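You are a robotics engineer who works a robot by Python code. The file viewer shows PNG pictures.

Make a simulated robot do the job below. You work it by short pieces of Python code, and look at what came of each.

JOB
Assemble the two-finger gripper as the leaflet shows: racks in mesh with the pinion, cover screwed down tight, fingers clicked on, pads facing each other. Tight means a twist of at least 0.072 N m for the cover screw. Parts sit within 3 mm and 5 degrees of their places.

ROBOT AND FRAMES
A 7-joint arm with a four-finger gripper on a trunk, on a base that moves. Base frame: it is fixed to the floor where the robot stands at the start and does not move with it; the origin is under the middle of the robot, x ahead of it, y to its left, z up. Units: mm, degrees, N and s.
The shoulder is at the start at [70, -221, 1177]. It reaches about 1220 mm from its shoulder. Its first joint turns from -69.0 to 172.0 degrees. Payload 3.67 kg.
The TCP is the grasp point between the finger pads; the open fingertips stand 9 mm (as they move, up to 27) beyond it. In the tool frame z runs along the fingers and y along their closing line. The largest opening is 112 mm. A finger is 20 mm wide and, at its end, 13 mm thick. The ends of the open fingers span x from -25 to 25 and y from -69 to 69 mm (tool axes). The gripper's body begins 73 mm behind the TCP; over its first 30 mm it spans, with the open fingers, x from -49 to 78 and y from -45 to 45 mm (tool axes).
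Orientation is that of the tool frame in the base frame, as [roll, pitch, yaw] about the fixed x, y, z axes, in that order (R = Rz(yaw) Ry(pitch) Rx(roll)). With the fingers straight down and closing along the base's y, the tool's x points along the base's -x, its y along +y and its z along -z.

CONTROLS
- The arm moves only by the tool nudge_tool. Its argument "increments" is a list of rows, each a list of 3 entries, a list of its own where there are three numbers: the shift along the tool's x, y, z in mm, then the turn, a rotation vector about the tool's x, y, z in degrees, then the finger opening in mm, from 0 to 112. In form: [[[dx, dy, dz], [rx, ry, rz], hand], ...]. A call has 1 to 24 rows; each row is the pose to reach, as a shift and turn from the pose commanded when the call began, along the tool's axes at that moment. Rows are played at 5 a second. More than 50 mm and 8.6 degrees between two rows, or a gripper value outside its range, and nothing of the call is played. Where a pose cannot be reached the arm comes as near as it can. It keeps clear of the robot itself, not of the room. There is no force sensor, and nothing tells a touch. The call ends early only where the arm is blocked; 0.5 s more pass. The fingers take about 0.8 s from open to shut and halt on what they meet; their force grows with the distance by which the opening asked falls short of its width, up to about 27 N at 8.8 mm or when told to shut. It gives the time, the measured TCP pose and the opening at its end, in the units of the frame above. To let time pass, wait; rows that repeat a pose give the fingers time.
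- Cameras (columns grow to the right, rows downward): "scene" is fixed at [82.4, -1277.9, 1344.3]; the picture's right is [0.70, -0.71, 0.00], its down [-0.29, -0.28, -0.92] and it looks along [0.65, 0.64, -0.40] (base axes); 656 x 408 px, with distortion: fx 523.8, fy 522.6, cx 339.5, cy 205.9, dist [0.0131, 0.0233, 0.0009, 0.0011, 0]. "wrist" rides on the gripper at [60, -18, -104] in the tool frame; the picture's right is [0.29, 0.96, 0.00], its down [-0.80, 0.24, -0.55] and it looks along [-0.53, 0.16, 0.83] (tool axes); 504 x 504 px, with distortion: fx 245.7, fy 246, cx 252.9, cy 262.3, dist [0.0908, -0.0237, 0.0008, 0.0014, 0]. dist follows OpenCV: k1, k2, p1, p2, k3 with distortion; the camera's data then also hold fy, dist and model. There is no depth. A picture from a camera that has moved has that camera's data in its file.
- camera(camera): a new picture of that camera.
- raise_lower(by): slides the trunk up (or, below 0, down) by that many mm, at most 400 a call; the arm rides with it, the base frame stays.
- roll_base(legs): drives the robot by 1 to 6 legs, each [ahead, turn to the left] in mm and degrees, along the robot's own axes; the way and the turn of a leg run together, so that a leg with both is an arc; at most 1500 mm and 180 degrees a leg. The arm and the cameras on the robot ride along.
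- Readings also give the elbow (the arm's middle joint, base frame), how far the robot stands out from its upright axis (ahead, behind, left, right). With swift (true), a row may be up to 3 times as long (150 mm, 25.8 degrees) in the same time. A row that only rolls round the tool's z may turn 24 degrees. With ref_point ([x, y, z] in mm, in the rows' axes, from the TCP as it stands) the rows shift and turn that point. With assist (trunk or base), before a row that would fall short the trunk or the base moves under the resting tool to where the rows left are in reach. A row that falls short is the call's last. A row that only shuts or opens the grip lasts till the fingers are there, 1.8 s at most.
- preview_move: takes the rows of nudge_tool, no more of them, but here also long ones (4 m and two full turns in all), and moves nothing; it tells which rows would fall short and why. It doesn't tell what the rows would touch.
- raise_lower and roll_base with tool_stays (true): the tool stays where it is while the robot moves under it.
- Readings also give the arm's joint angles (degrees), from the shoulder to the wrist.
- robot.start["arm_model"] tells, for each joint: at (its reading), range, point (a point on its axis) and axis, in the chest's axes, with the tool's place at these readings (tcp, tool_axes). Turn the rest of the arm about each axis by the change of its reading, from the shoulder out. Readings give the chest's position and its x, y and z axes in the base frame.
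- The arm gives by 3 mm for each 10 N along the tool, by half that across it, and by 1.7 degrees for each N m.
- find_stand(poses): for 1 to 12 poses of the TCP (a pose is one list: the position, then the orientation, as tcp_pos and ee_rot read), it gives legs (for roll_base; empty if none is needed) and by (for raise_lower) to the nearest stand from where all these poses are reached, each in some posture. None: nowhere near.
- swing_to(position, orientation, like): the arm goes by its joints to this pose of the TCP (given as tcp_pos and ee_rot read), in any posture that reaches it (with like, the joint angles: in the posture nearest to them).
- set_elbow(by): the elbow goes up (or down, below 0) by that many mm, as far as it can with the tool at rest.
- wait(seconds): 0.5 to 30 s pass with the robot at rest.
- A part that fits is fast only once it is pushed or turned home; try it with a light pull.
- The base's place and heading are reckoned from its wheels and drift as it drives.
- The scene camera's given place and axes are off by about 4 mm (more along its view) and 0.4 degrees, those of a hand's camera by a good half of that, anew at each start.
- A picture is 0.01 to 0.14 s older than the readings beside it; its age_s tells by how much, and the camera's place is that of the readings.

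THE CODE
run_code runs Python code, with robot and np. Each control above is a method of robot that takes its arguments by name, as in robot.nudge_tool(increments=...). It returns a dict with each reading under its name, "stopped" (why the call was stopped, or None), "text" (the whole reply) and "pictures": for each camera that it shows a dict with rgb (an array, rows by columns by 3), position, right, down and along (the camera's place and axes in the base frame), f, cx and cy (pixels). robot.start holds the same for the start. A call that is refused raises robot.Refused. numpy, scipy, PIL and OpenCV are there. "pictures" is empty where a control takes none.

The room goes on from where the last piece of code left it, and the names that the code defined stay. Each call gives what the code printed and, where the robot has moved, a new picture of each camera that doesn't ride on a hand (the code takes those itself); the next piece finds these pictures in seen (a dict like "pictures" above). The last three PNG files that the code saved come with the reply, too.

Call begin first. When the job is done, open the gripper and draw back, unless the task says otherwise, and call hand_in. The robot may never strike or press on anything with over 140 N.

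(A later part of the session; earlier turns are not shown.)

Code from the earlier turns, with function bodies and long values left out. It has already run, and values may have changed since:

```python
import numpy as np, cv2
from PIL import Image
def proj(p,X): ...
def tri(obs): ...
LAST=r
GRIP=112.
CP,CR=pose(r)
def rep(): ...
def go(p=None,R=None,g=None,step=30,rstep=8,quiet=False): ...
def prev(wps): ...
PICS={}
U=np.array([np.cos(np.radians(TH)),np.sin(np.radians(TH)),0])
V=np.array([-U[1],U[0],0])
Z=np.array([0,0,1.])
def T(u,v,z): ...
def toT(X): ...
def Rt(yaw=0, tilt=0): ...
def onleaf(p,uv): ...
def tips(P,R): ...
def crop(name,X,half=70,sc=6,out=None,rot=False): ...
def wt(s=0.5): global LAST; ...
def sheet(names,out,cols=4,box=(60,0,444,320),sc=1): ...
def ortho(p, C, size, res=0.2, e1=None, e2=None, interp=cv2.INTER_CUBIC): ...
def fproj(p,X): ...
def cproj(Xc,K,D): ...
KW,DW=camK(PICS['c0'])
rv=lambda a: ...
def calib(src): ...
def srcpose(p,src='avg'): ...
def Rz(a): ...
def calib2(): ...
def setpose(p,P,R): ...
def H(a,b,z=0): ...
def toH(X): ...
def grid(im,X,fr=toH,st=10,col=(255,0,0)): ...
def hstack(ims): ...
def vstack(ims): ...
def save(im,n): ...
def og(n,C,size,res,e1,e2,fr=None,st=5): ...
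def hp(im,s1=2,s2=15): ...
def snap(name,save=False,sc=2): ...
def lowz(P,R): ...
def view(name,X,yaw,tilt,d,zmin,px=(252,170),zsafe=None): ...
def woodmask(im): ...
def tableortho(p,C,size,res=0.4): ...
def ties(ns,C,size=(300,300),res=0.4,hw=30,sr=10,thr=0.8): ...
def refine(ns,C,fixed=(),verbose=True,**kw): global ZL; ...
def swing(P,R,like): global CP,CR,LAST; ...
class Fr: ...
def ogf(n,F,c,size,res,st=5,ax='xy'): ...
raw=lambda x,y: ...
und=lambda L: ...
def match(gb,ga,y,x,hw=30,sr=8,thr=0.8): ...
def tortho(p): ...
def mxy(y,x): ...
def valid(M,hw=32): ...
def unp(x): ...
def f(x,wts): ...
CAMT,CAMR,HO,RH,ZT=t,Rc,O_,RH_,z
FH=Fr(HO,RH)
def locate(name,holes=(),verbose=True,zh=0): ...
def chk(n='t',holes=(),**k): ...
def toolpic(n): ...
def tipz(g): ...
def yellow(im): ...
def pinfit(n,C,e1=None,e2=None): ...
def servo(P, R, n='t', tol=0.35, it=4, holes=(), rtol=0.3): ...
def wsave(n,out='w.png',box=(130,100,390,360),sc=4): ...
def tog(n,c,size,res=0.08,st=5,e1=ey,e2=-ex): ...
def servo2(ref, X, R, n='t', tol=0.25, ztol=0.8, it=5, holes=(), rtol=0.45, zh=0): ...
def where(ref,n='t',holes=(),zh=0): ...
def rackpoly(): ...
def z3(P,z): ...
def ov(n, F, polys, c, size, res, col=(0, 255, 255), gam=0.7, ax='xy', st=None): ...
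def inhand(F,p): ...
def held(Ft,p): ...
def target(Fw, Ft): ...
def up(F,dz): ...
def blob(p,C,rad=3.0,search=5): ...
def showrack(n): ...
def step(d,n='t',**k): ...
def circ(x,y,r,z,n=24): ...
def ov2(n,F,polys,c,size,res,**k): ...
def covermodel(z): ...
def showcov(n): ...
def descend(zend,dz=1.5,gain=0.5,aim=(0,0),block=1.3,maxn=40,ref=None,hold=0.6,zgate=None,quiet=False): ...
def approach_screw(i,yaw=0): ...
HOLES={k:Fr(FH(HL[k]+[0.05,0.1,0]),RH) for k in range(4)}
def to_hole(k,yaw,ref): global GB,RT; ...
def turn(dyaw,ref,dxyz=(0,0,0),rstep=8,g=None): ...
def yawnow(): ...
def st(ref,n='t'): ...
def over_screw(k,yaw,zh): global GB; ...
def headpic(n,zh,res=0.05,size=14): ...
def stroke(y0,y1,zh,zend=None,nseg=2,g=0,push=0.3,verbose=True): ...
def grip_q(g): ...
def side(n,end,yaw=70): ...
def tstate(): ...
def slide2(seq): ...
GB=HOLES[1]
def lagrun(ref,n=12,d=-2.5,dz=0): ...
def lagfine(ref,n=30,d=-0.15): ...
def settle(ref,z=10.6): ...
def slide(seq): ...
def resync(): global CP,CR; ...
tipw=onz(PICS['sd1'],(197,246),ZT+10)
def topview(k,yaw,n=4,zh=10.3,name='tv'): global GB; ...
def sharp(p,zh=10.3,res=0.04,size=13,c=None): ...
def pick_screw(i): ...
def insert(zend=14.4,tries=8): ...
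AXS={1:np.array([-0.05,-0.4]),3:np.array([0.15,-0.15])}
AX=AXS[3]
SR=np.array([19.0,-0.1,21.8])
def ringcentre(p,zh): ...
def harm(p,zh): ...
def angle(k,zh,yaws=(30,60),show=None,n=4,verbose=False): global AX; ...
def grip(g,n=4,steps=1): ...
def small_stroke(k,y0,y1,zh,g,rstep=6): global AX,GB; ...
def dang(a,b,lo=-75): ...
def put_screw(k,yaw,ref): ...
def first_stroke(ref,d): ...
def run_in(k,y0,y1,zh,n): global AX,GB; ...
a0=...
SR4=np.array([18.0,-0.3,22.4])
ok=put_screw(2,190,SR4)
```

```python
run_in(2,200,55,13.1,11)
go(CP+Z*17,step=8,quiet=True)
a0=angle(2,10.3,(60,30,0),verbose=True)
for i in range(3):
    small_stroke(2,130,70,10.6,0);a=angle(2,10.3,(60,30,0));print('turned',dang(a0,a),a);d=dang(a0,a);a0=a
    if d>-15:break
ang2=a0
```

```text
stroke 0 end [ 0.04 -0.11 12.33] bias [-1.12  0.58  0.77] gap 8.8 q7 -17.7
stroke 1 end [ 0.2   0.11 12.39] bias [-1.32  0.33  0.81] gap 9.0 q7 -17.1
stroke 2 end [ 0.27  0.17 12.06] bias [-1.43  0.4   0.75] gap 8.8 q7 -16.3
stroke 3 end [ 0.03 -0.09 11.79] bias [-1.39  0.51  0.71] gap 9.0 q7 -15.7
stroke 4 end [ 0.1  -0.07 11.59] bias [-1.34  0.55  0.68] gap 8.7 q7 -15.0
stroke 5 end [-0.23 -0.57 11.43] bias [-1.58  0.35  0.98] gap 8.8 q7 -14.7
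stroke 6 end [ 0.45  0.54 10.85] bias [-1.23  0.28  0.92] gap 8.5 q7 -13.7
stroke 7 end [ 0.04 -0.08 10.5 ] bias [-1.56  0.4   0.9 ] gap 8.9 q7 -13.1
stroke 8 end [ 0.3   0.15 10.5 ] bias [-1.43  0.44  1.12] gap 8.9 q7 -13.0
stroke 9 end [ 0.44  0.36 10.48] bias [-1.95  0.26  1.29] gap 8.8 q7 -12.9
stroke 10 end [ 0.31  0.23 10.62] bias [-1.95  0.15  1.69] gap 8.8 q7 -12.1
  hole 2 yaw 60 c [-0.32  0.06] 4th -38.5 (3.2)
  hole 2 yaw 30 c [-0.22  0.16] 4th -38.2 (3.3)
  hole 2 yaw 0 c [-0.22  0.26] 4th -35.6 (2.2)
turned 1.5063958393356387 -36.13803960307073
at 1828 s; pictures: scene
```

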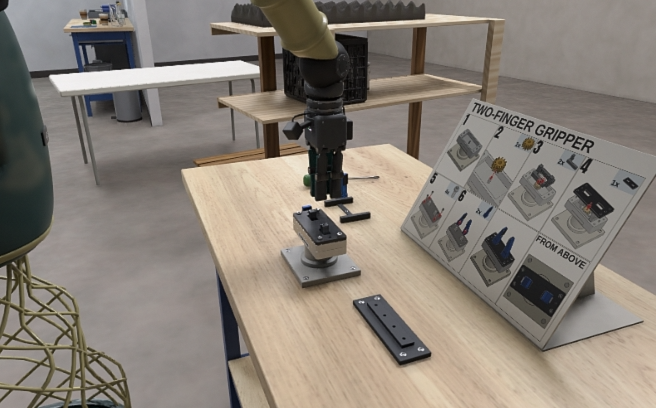

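```python
go(np.r_[CP[:2],1015],quiet=True);resync()
a=side('m2',-1);b=side('m3',1);save(vstack([a,b]),'heads.png')
go(CP+Z*30,Rt(-30,0),112,quiet=True)
SD=T(1010,28,ZT+16)
view('sd2',SD,0,-10,190,930,zsafe=1040);locate('sd2')
view('sd3',T(1060,22,ZT+12),90,-10,200,930,zsafe=1000);locate('sd3')
view('sd4',T(1050,22,ZT+12),75,40,200,930);locate('sd4')
for n in('d0','d1','d2'):locate(n)
save(vstack([ortho(PICS[n],T(1055,22,ZT+15),(240,64),0.15,U,-V)[0] for n in('sd2','sd3','sd4')]),'sd.png')
```

```text
resync [-1.1   0.23  1.6 ] [ 0.08 -0.16  0.23]
m2 [ 855.1  -411.65 1009.75] [151.5, 82.7, 22.9, 114.0, -48.8, -52.7, -58.6]
m2 ties 157 med 0.42 corr [0.44 1.38 0.59] true-cmd [-1.95  4.72  1.42] [ 0.06  0.07 -0.1 ]
m3 [ 863.16 -289.83 1009.75] [147.7, -3.1, 8.8, 125.5, -79.6, -47.0, 148.8]
m3 ties 130 med 0.38 corr [-0.14  0.58  0.49] true-cmd [-0.15  0.35 -0.56] [ 0.01  0.11 -0.11]
sd2 [1042.92   31.69  951.44] [115.6, 8.0, 45.5, 76.7, -42.9, -68.4, 44.6]
sd2 ties 289 med 0.37 corr [ 0.03 -0.66  0.08] true-cmd [ 0.84 -0.63 -1.2 ] [ 0.21  0.24 -0.22]
sd3 [1056.95   54.45  957.41] [112.0, 7.1, 54.5, 76.9, -64.2, -74.8, -32.2]
sd3 ties 292 med 0.34 corr [-0.34 -0.31  0.46] true-cmd [ 0.53 -0.95 -0.98] [-0.02  0.36 -0.24]
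sd4 [1035.58  -20.01  953.73] [102.6, 38.3, 66.1, 98.1, -61.5, -36.3, -31.2]
sd4 ties 108 med 0.39 corr [-0.16 -0.02 -0.17] true-cmd [-0.32 -0.61 -0.59] [ 0.11  0.19 -0.2 ]
d0 ties 70 med 0.33 corr [-0.49 -0.19  0.28] true-cmd [-1.06  0.01  1.08] [-0.16 -0.11 -0.04]
d1 ties 59 med 0.53 corr [0.21 0.22 0.67] true-cmd [-0.31 -0.12  1.01] [ 0.02 -0.15  0.05]
d2 ties 38 med 0.36 corr [-0.45 -0.03  0.03] true-cmd [1.06 0.37 2.28] [-0.07  0.13  0.16]
at 1854 s; pictures: scene, heads.png, sd.png
```

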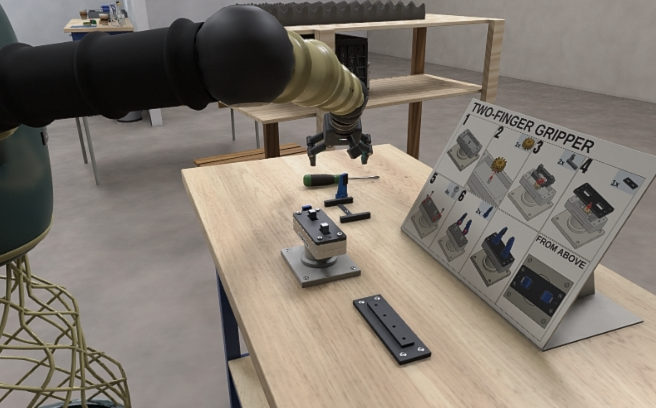

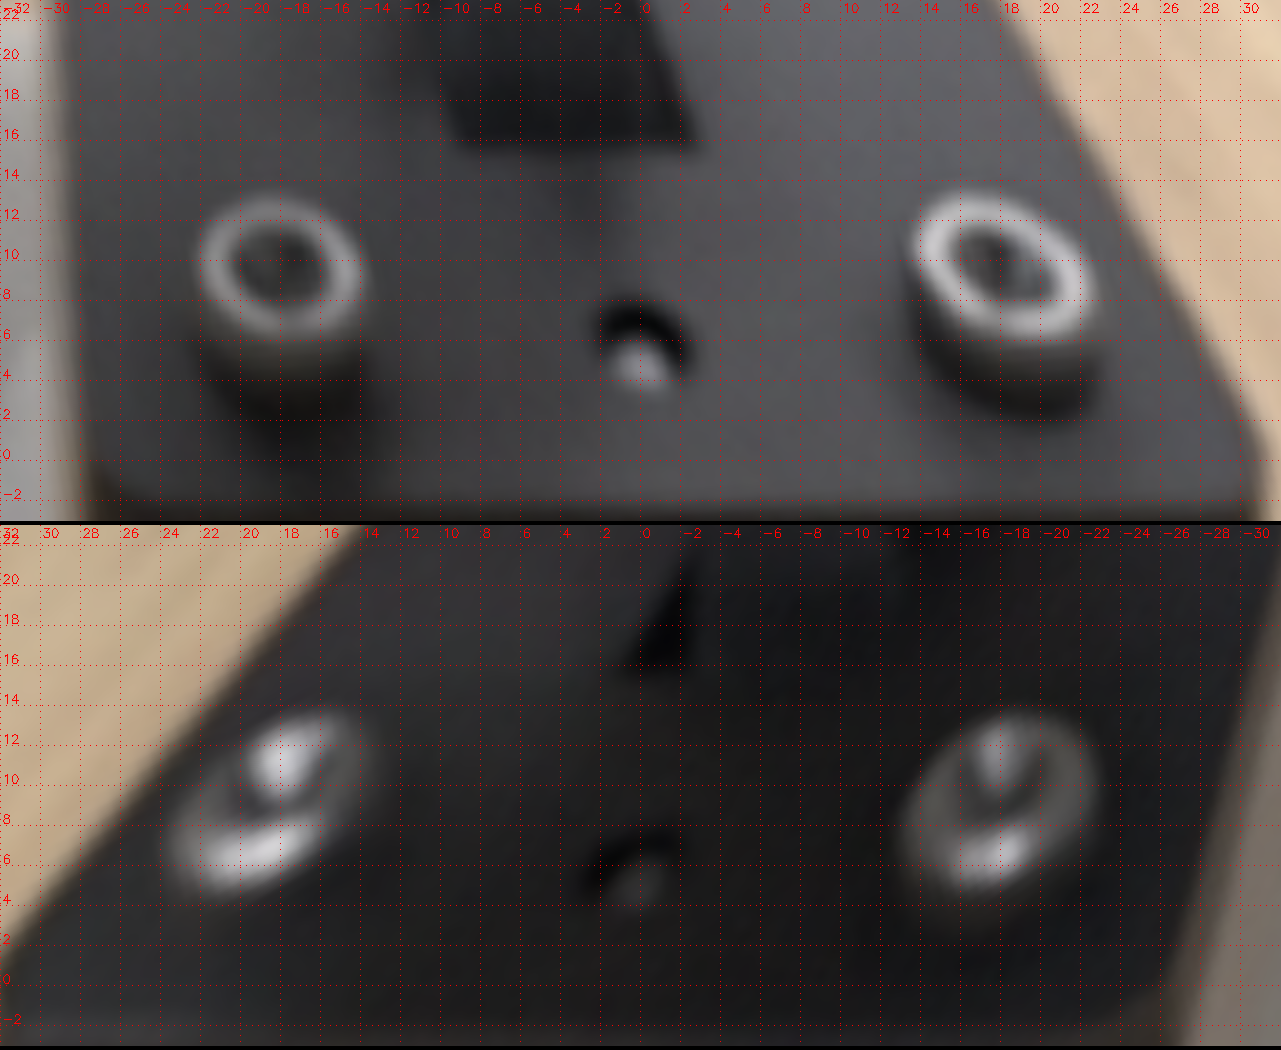

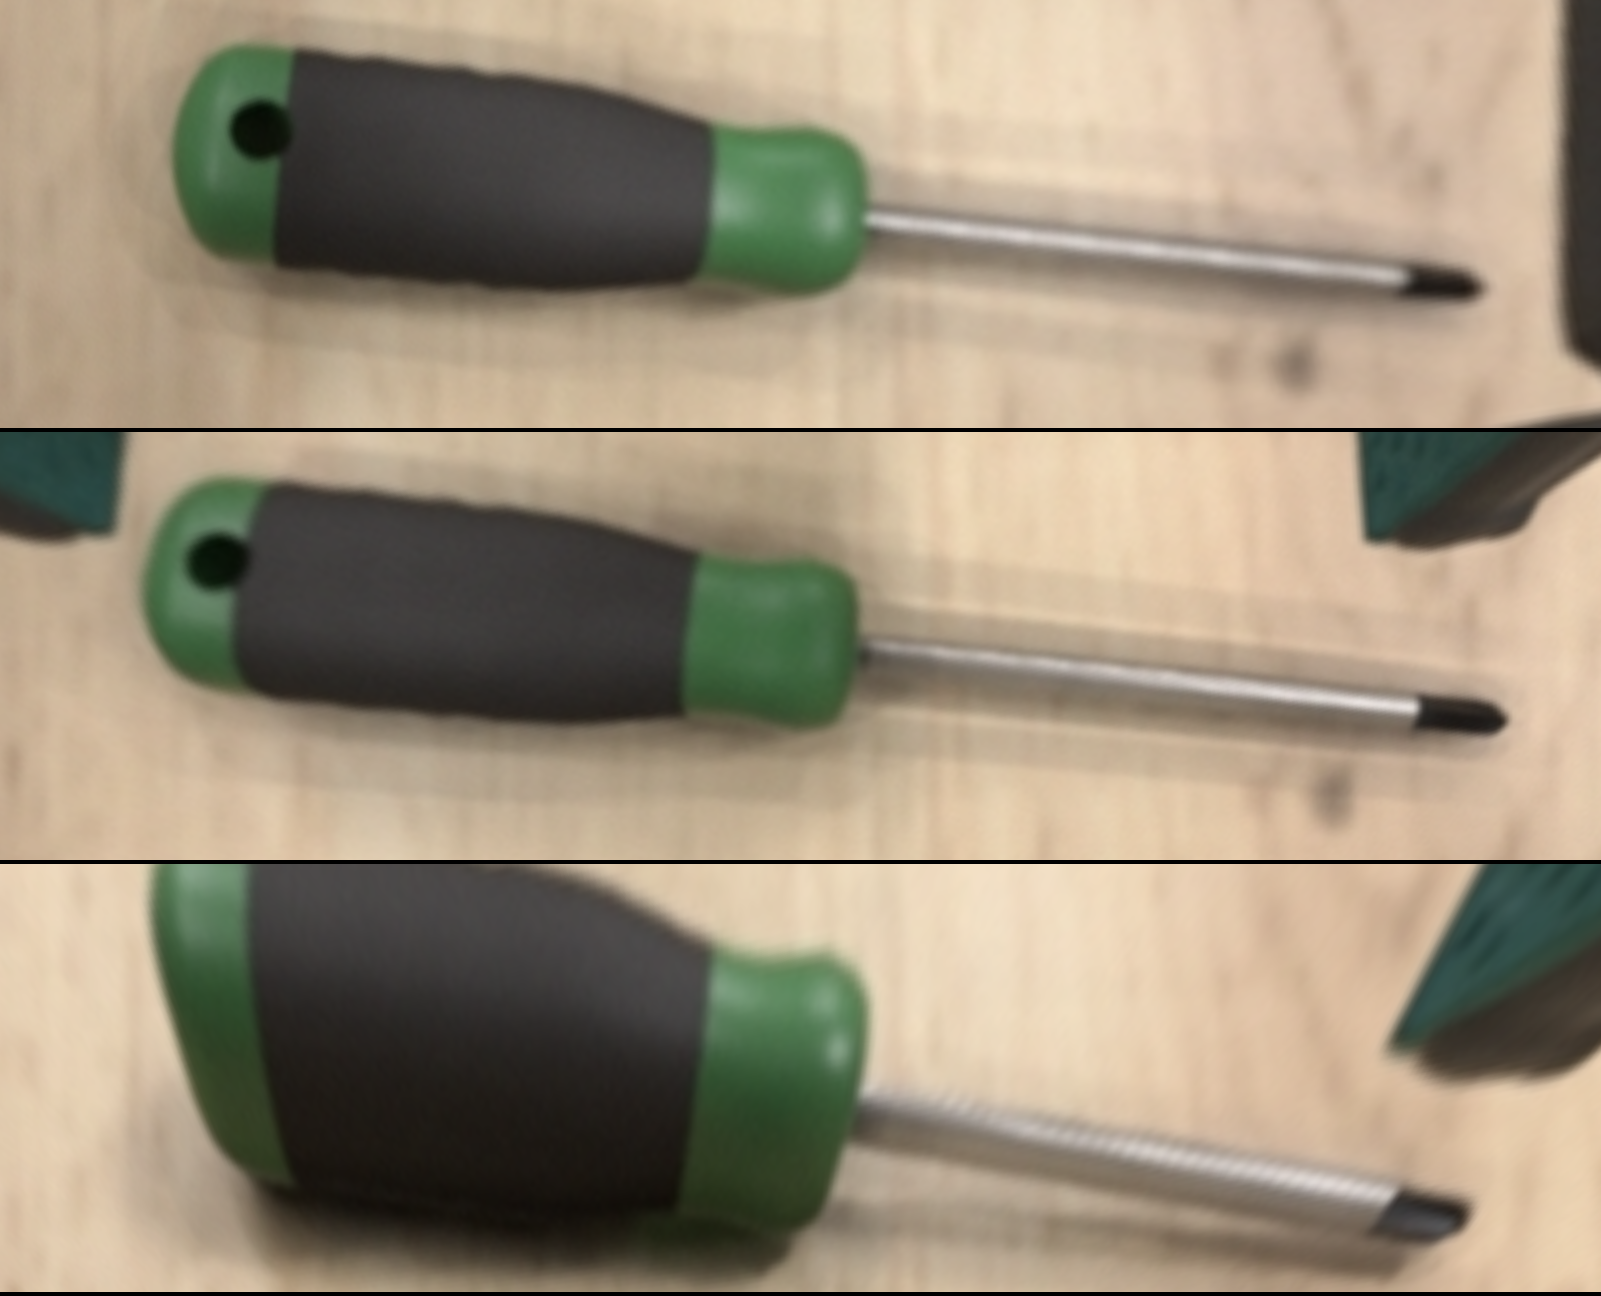

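```python
def o2uv(n,px,C=T(1055,22,ZT+15),size=(240,64),res=0.15):
    nx,ny=int(round(size[0]/res))+1,int(round(size[1]/res))+1
    return fproj(PICS[n],C+U*(px[0]-(nx-1)/2)*res-V*(px[1]-(ny-1)/2)*res)[0]
def tri3(pts): return tri([(PICS[n],o2uv(n,q)) for n,q in pts])
tip,e=tri3([('sd2',(1486,288)),('sd3',(1508,719-432)),('sd4',(1470,1212-864))]);print(toT(tip),e)
blk,e=tri3([('sd2',(1406,281)),('sd3',(1417,713-432)),('sd4',(1386,1210-864))]);print(toT(blk),e)
jun,e=tri3([('sd2',(864,222)),('sd3',(860,652-432)),('sd4',(858,1115-864))]);print(toT(jun),e)
for n in('d0','d1','d2'):
    uv0=proj(PICS[n],tipw)[0]
SA=(tip-jun)/np.linalg.norm(tip-jun);print(toT(SA),np.linalg.norm(tip-jun))
sy=np.cross(Z,SA);sy/=np.linalg.norm(sy)
FS=Fr(tip,np.array([SA,sy,np.cross(SA,sy)]).T)   # origin at the tip, x toward the tip
save(vstack([ogf(n,FS,(-98,0,0),(220,50),0.14,10) for n in('sd2','sd3')]+[hstack([ogf(n,FS,(-8,0,0),(30,16),0.05,2) for n in('d0','d1')])]),'sd.png')
```

```text
[1164.51   10.84  867.46] [0.22, 0.22, 0.11]
[1151.19   11.72  867.36] [0.61, 0.61, 0.26]
[1064.75   20.85  872.36] [0.79, 0.95, 0.44]
[ 0.99 -0.1  -0.05] 100.38868943728016
at 1854 s; pictures: sd.png
```

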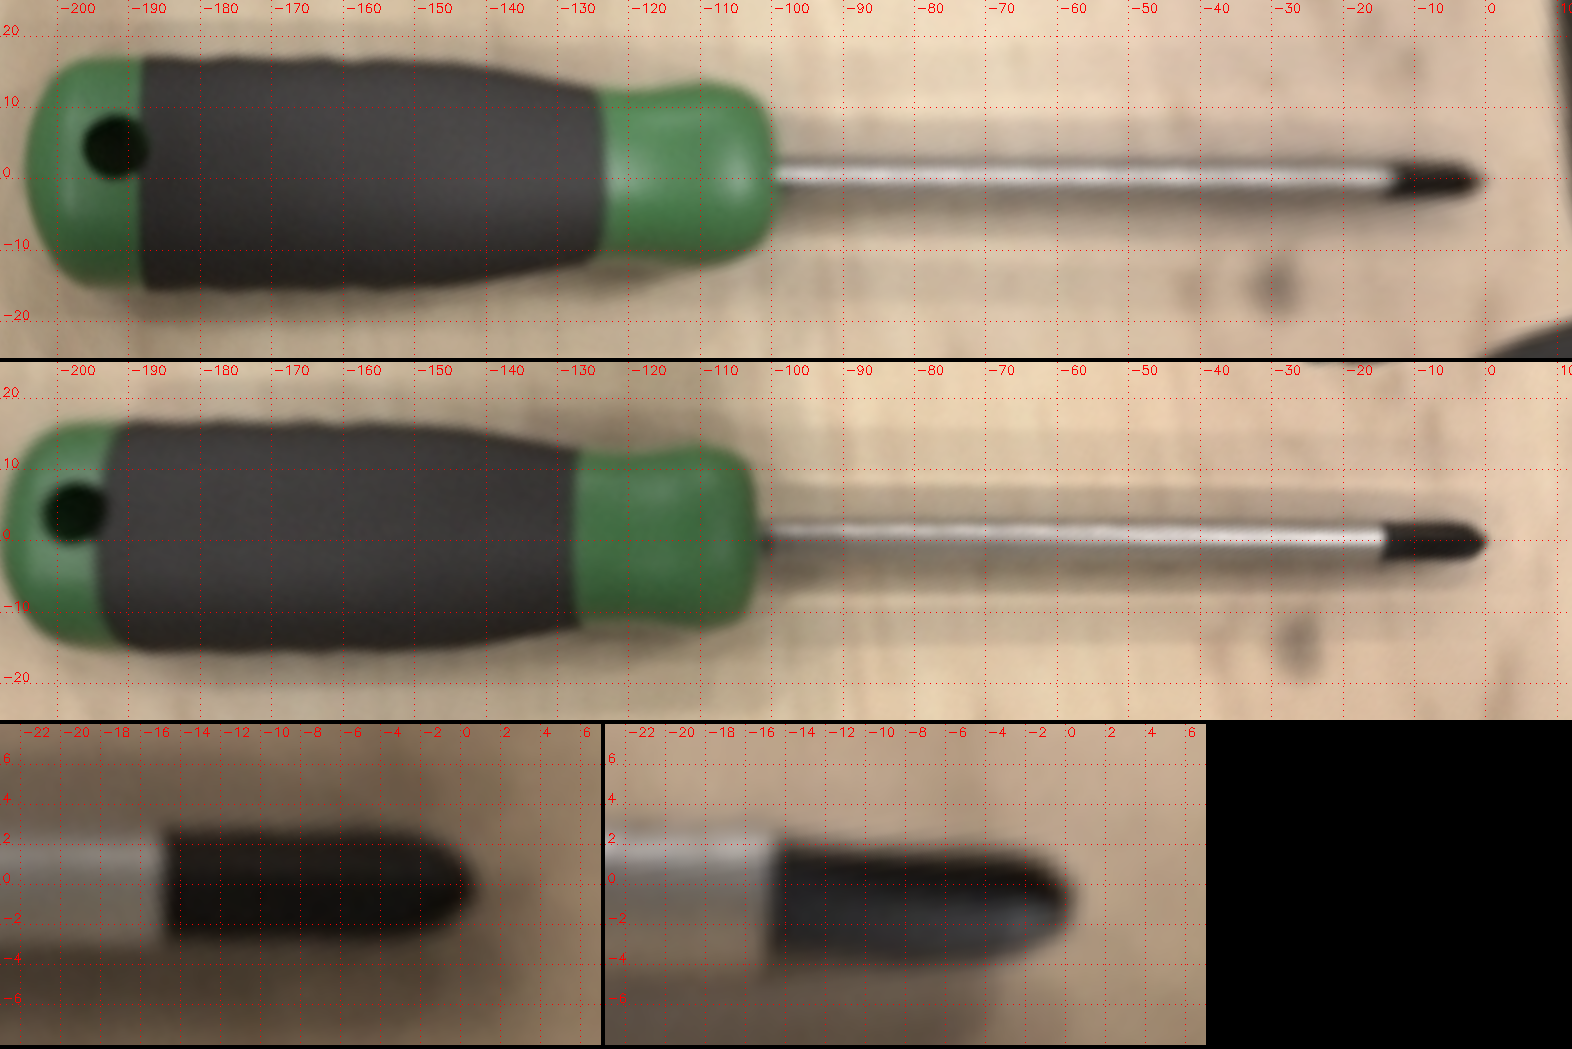

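```python
tip=T(1164.9,10.7,867.7);hc=FS(-168,0.7,0);hc[2]=ZT+16.0
SA=(tip-hc)/np.linalg.norm(tip-hc);sy=np.cross(Z,SA);sy/=np.linalg.norm(sy)
FS=Fr(tip,np.array([SA,sy,np.cross(SA,sy)]).T);print(toT(SA))
c_,s_=np.cos(np.radians(22)),np.sin(np.radians(22))
Rs=np.array([[-c_,0,s_],[0,1,0],[-s_,0,-c_]]).T
ST=Fr(np.array([7,0,17.6])+168*Rs[:,0],Rs)
print('tip in tool',ST.O,'pixel',cproj(((ST.O-CAMT)@CAMR)[None],KW,DW))
Pg,Rg=target(FS,ST);print(toT(Pg),'lowest fingertip',min((Pg+Rg@np.array([x,y,26.9]))[2] for x in(-25,25) for y in(-30,30))-ZT)
def sdpose(X,head,ST_=None):
    # screwdriver upright with its tip at X; head = bench heading in which the fingers point
    S=ST_ or ST;zc=-(U*np.cos(np.radians(head))+V*np.sin(np.radians(head)))
    return target(Fr(X,np.array([-Z,np.cross(zc,-Z),zc]).T),S)
P,R=sdpose(FH(0,0,60),-85);print(toT(P),toT(R[:,2]),toT(R[:,0]))
go(CP+Z*100,Rt(40,0),50,quiet=True);go(T(880,-200,1150),Rt(0,0),quiet=True)
swing(T(860,-250,1170),Rt(0,0),[160,15,5,115,-20,-50,15])
prev([(T(860,-280,1170),Rt(95,0)),(P,R)]+[sdpose(HOLES[k](0,0,10),h) for k in(0,1,3,2) for h in(-40,-85,-130,-85)])
```

```text
[ 0.99 -0.1  -0.05]
tip in tool [-148.77    0.     80.53] pixel [[211.27 324.69]]
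[998.9   28.15 895.23] lowest fingertip 1.3099276504775617
[ 859.27 -333.27 1164.63] [ 0.08 -0.92 -0.37] [ 0.03 -0.37  0.93]
tcp [ 692.9 -567.  1169.6] err [-1.05 -0.85 -0.4 ] rot err [0.04 0.09 0.2 ] gap 50.4 q [164.0, 13.0, 6.6, 113.9, -17.9, -52.9, 13.6]
every row is in reach
at 1861 s; pictures: scene
```

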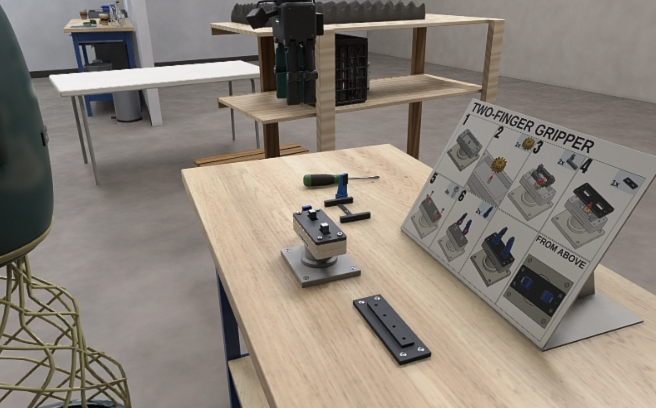

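```python
go(T(860,-280,1170),Rt(95,0));go(P,R)
go(*sdpose(HOLES[1](0,0,20),-45));go(*sdpose(HOLES[1](0,0,20),-85));go(*sdpose(HOLES[1](0,0,20),-125));go(*sdpose(HOLES[1](0,0,20),-85),32);wt()
print(LAST['elbow'],LAST['chest position']);p=snap('t',True)
```

```text
tcp [ 681.9 -594.8 1170. ] err [-0.33 -1.03  0.  ] rot err [ 0.03  0.1  -0.  ] gap 50.4 q [158.8, 35.6, 22.9, 113.6, -44.9, -65.6, -60.1]
tcp [ 661.2 -642.1 1164. ] err [ 0.46  0.42 -0.63] rot err [-0.06  0.14 -0.08] gap 50.4 q [154.0, -3.6, 9.5, 120.3, -74.2, -75.4, -34.6]
tcp [ 640.2 -703.1 1125. ] err [-2.19 -1.78  0.37] rot err [-0.12  0.03 -0.19] gap 50.4 q [158.3, 6.6, -0.5, 137.9, -129.6, -58.3, -21.1]
tcp [ 655.2 -701.7 1124.5] err [-0.14 -0.83 -0.13] rot err [ 0.02 -0.25 -0.14] gap 50.4 q [149.3, -1.7, 3.6, 119.3, -79.8, -70.8, -31.7]
tcp [ 665.8 -711.  1125.2] err [ 0.25 -2.16  0.57] rot err [ 0.35 -0.13 -0.16] gap 50.4 q [138.8, 0.1, 0.1, 97.4, -49.7, -93.8, -33.1]
tcp [ 654.5 -702.2 1124.2] err [-0.84 -1.33 -0.43] rot err [ 0.02 -0.25  0.06] gap 32.3 q [149.5, -2.4, 3.2, 119.5, -79.5, -70.0, -31.9]
[460.3, -415.9, 1608.2] [206.8, -87.1, 1177.7]
at 1874 s; pictures: scene, t.png
```

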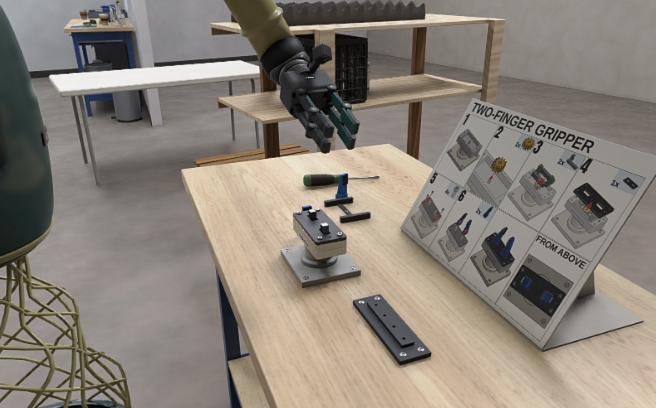

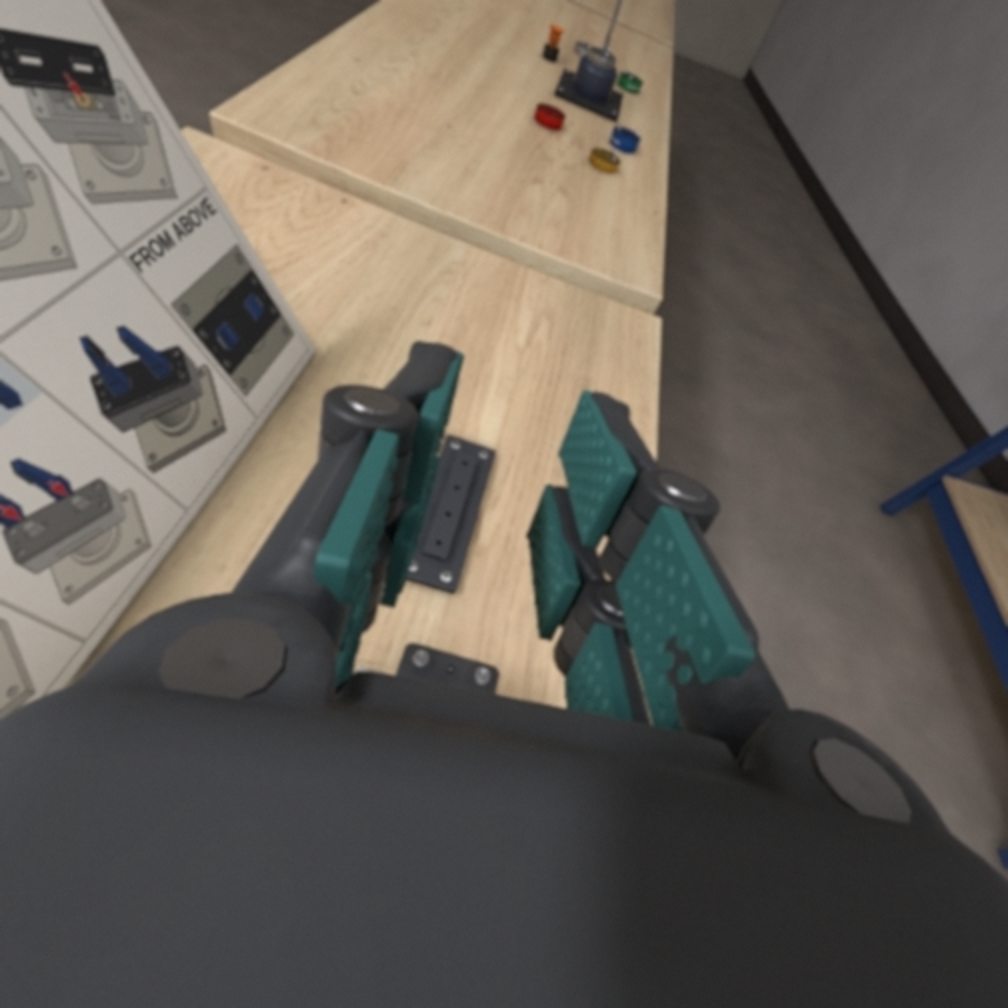

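```python
go(P,R,quiet=True);go(T(860,-280,1170),Rt(95,0),quiet=True);go(T(900,-100,1100),Rt(0,0),48,quiet=True)
go(Pg+Z*70,Rg)
servo2(np.zeros(3),Pg+Z*40,Rg,tol=0.7,rtol=0.3,it=3)
go(CP-Z*39,step=8,quiet=True);p=servo2(np.zeros(3),Pg,Rg,tol=0.6,ztol=0.5,it=3);rep()
snap('t',True);locate('t')
```

```text
tcp [ 931.1 -364.1  966.6] err [0.61 0.29 1.37] rot err [-0.01  0.19  0.27] gap 48.6 q [138.1, -7.9, 23.1, 102.1, -45.5, -25.9, 66.1]
servo 2 left [ 0.5  -0.11 -0.21] [ 0.14 -0.14  0.2 ]
servo 3 left [0.07 0.2  0.29] [ 0.19 -0.17  0.22]
tcp [ 930.2 -364.1  895.8] err [-0.78  0.48  1.22] rot err [ 0.08  0.25 -0.24] gap 48.6 q [133.4, -13.1, 18.4, 101.6, -45.4, -19.0, 69.0]
t ties 67 med 0.44 corr [ 0.14  0.4  -0.27] true-cmd [-0.59 -0.24  0.36] [-0.04  0.25 -0.19]
at 1890 s; pictures: scene, t.png
```

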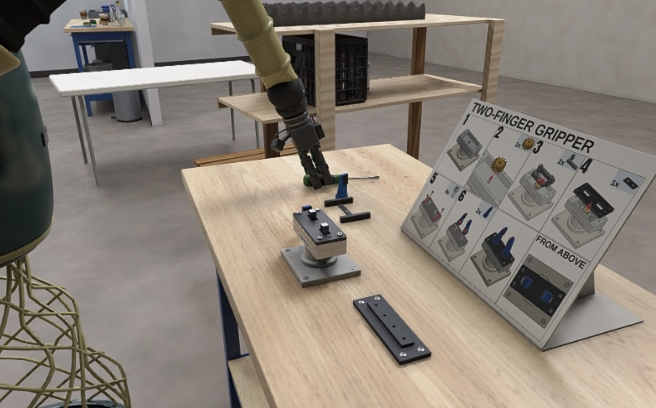

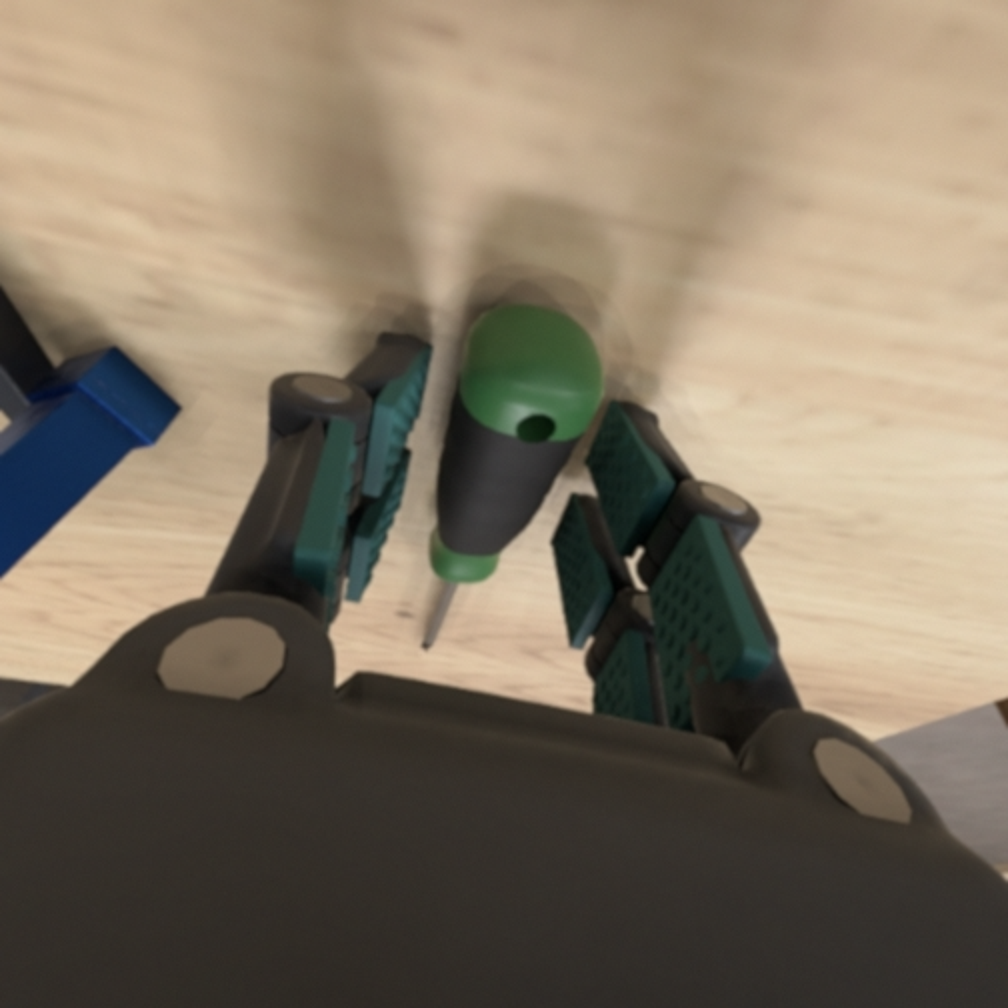

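```python
p0=dict(PICS['t']);PICS['sdA']=p0;ST0=inhand(FS,p0);print(ST0.O)
grip(35,2,4);print(grip(20,4,5))
p=chk('sdB');ST1=inhand(FS,p);print(ST1.O);PUT=(p['P'].copy(),p['R'].copy())
go(CP+Z*30,step=6,quiet=True);chk('sdC');print(LAST['finger_gap'])
def sdshow(n,S,box=(190,140,320,340),sc=5):
    im=cv2.resize(PICS[n]['rgb'][box[1]:box[3],box[0]:box[2]],None,fx=sc,fy=sc,interpolation=cv2.INTER_CUBIC)
    for x,r_ in[(0,0.3),(-15,2.8),(-100,3),(-110,13),(-189,16)]:
        t=np.arange(24)*np.pi/12;Q=S(np.c_[np.full(24,x),r_*np.cos(t),r_*np.sin(t)]);uv=cproj((Q-CAMT)@CAMR,KW,DW)
        cv2.polylines(im,[np.round(((uv-box[:2]+.5)*sc-.5)*16).astype(np.int32)],True,(0,255,255),1,cv2.LINE_AA,4)
    return im
save(hstack([sdshow('sdA',ST0),sdshow('sdB',ST1),sdshow('sdC',ST1)]),'sd.png')
```

```text
[-149.12    0.97   79.88]
33.4
sdB ties 74 med 0.38 corr [ 0.21 -0.11 -0.19] true-cmd [-0.18 -0.42  0.97] [-0.06 -0.13 -0.08]
[-147.98    0.77   81.3 ]
sdC ties 119 med 0.36 corr [ 0.29 -0.63  0.39] true-cmd [-0.59 -0.94  0.64] [-0.06 -0.03 -0.1 ]
33.4
at 1895 s; pictures: scene, sd.png
```

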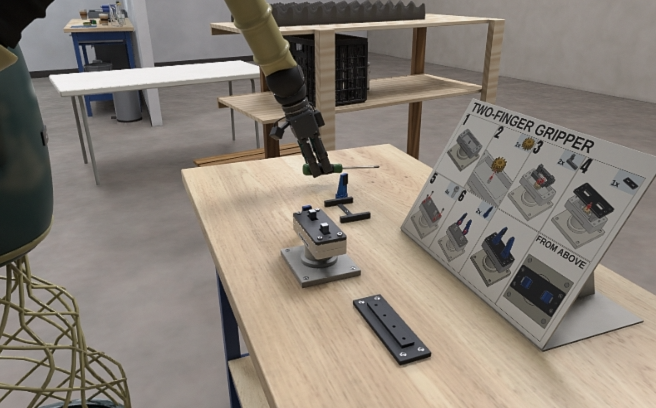

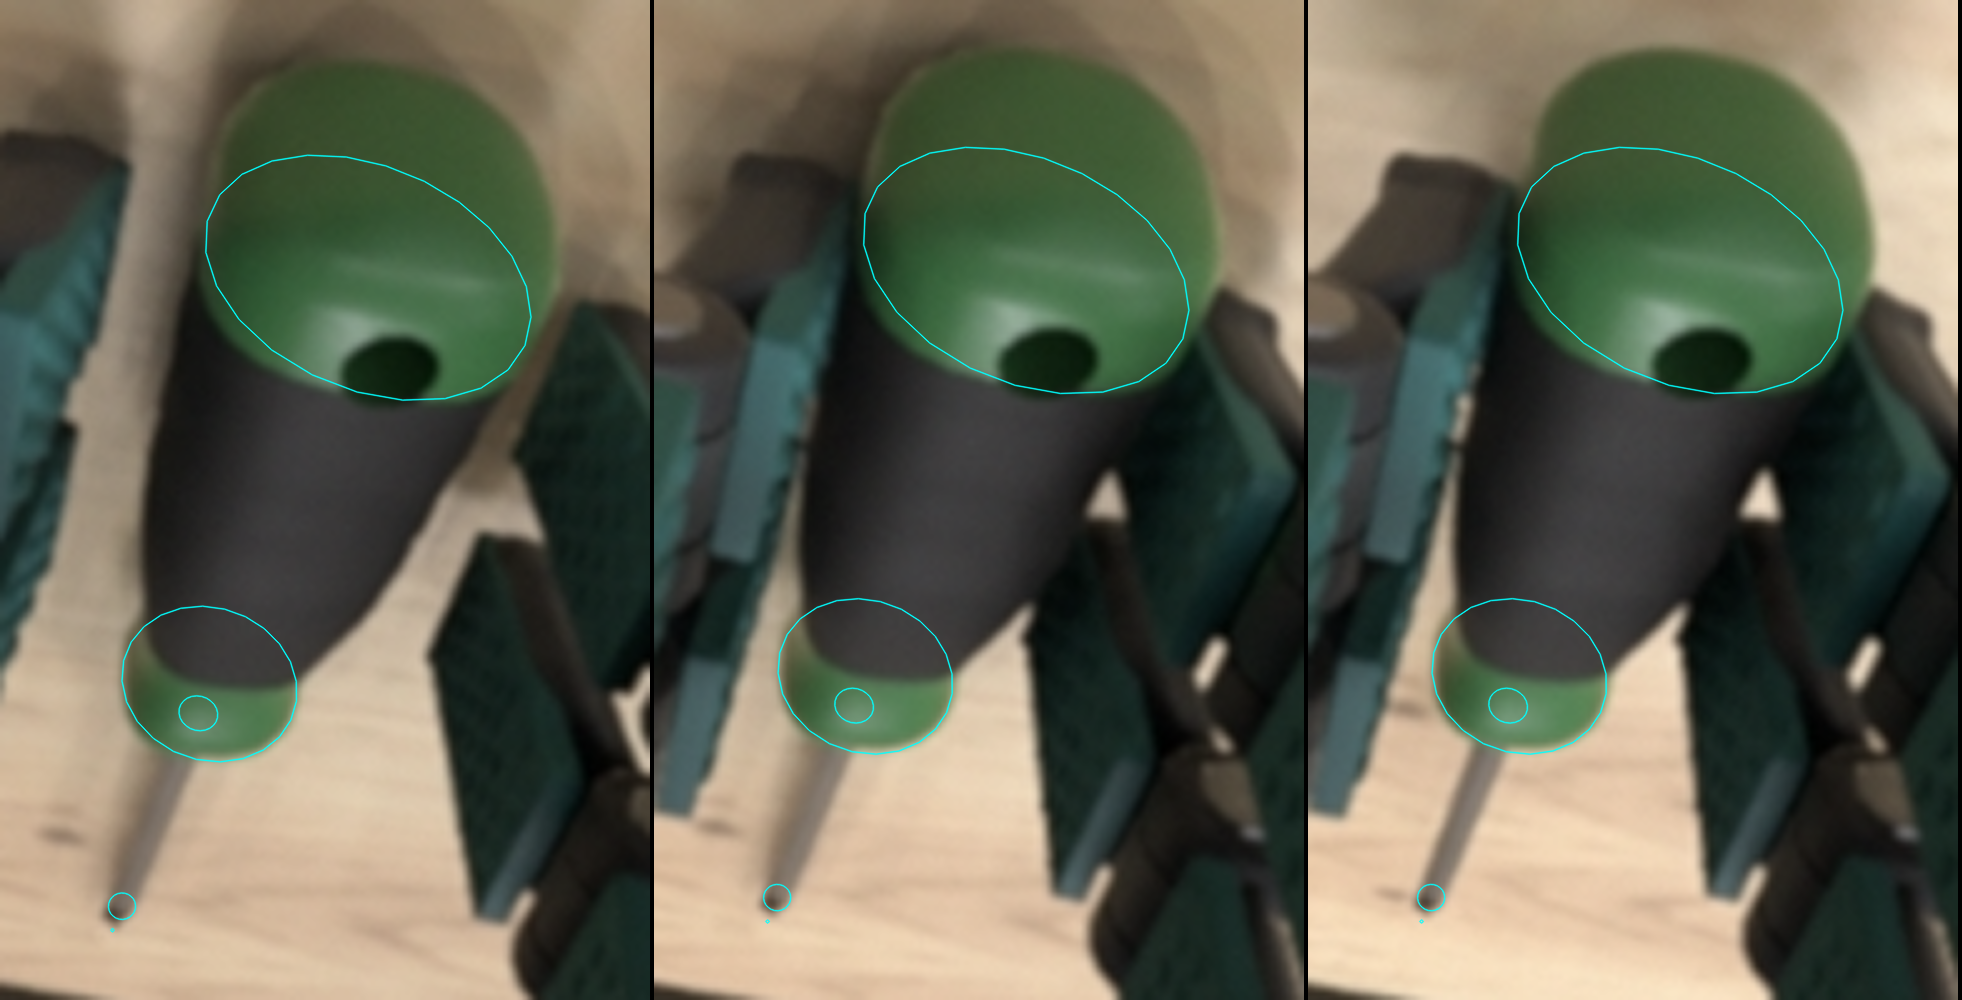

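```python
ST=ST1
go(CP+Z*200,step=25,quiet=True);go(T(860,-150,1190),Rt(0,0),step=25,rstep=6,quiet=True);go(T(850,-250,1200),Rt(95,0),step=25,rstep=6,quiet=True)
go(*sdpose(FH(0,0,80),-85),step=25,rstep=6);go(*sdpose(HOLES[1](0,0,30),-85),step=15);wt()
def tipnow(p=None):
    p=p or PICS['t'];return p['P']+p['R']@ST.O
def sdpic(n,half=22,sc=12,marks=()):
    p=PICS[n];uv=cproj(((ST.O-CAMT)@CAMR)[None],KW,DW)[0];x0,y0=int(uv[0])-half,int(uv[1])-half-6
    im=cv2.resize(p['rgb'][y0:y0+2*half,x0:x0+2*half],None,fx=sc,fy=sc,interpolation=cv2.INTER_CUBIC);im=(255*(im/255.)**0.7).astype(np.uint8)
    f=lambda q:tuple(np.round(((q-[x0,y0]+.5)*sc-.5)).astype(int))
    cv2.drawMarker(im,f(uv),(0,255,255),cv2.MARKER_CROSS,10)
    for X in marks: cv2.drawMarker(im,f(fproj(p,X)[0]),(255,0,0),cv2.MARKER_TILTED_CROSS,10)
    return im
HEAD={0:HOLES[0](-0.05,-0.4,9.9),1:HOLES[1](0.05,-0.4,9.9),2:HOLES[2](-0.2,0.15,9.9),3:HOLES[3](0.1,0.1,9.9)}
p=snap('t');print(FH.inv(tipnow()))
sc_=robot.camera(camera='scene')['pictures']['scene']['rgb'][150:270,270:370]
save(hstack([sdshow('t',ST,sc=3),sdpic('t',marks=[HEAD[1]]),cv2.resize(sc_,None,fx=5,fy=5,interpolation=cv2.INTER_CUBIC)]),'sd.png')
```

```text
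tcp [ 661.2 -641.4 1183.9] err [ 0.01  0.92 -0.37] rot err [-0.16 -0.06 -0.22] gap 33.4 q [149.6, 17.2, 24.9, 120.1, -85.4, -98.3, -32.3]
tcp [ 655.2 -700.1 1133.9] err [-0.59  0.57 -0.37] rot err [-0.08 -0.13 -0.23] gap 33.4 q [145.8, 20.2, 19.9, 119.4, -91.9, -94.8, -30.9]
[ 16.85 -55.4   28.81]
at 1908 s; pictures: scene, sd.png
```

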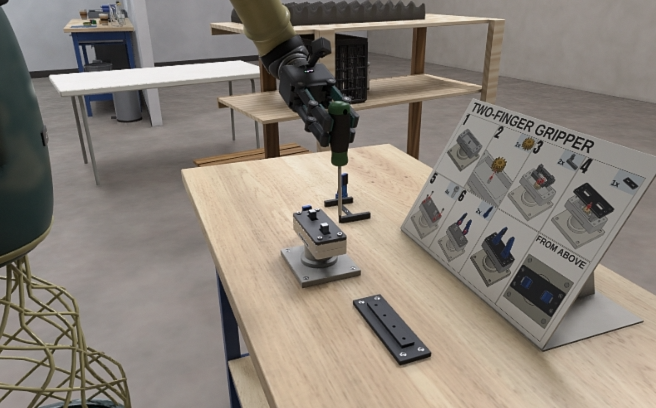

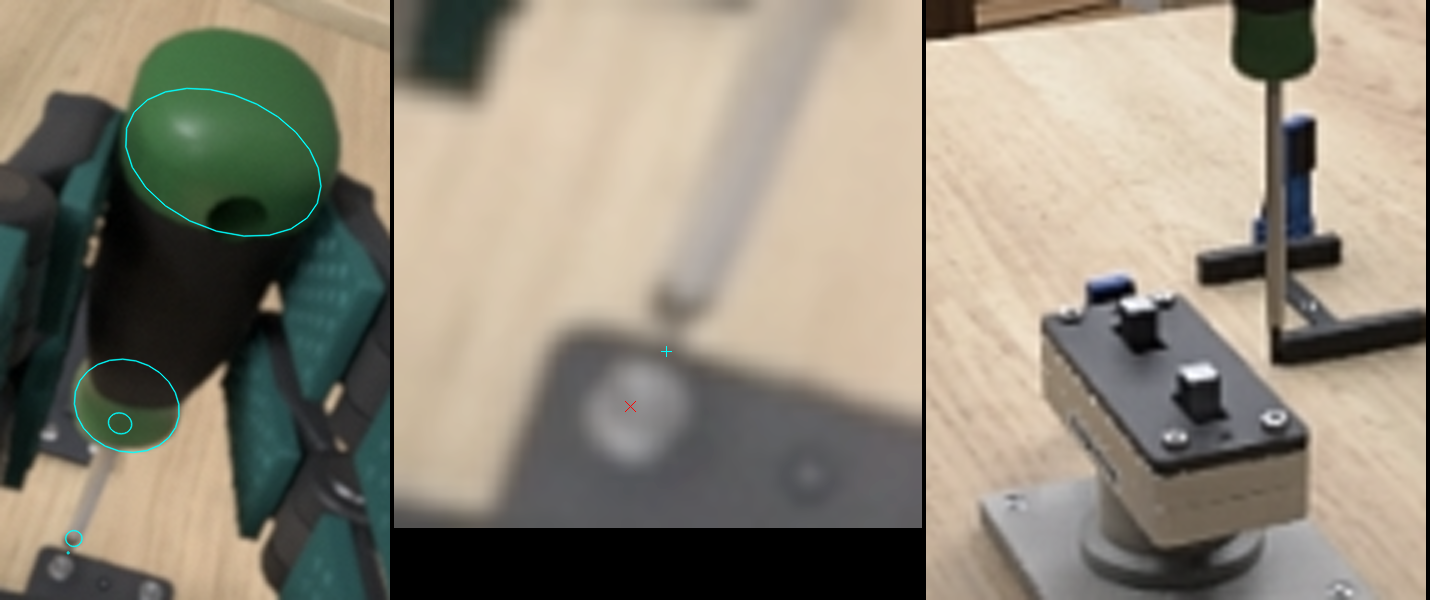

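```python
import inspect
p=snap('t',True)
print(FH.inv(tipnow()),FH.inv(CP+CR@ST.O),[FH.inv(h) for h in HEAD])
save(sdpic('t',half=30,marks=[HEAD[1]]),'a.png')
r=robot.camera(camera='scene');S0=r['pictures']['scene'];Image.fromarray(S0['rgb']).resize((1312,816),Image.BICUBIC).save('sc.png')
```

```text
[ 16.85 -55.4   28.81] [ 18.   -55.76  30.  ] [array([-862.04,  349.4 , -936.53]), array([-861.51,  350.71, -935.53]), array([-860.98,  352.02, -934.53]), array([-860.46,  353.34, -933.53])]
at 1908 s; pictures: t.png, a.png, sc.png
```

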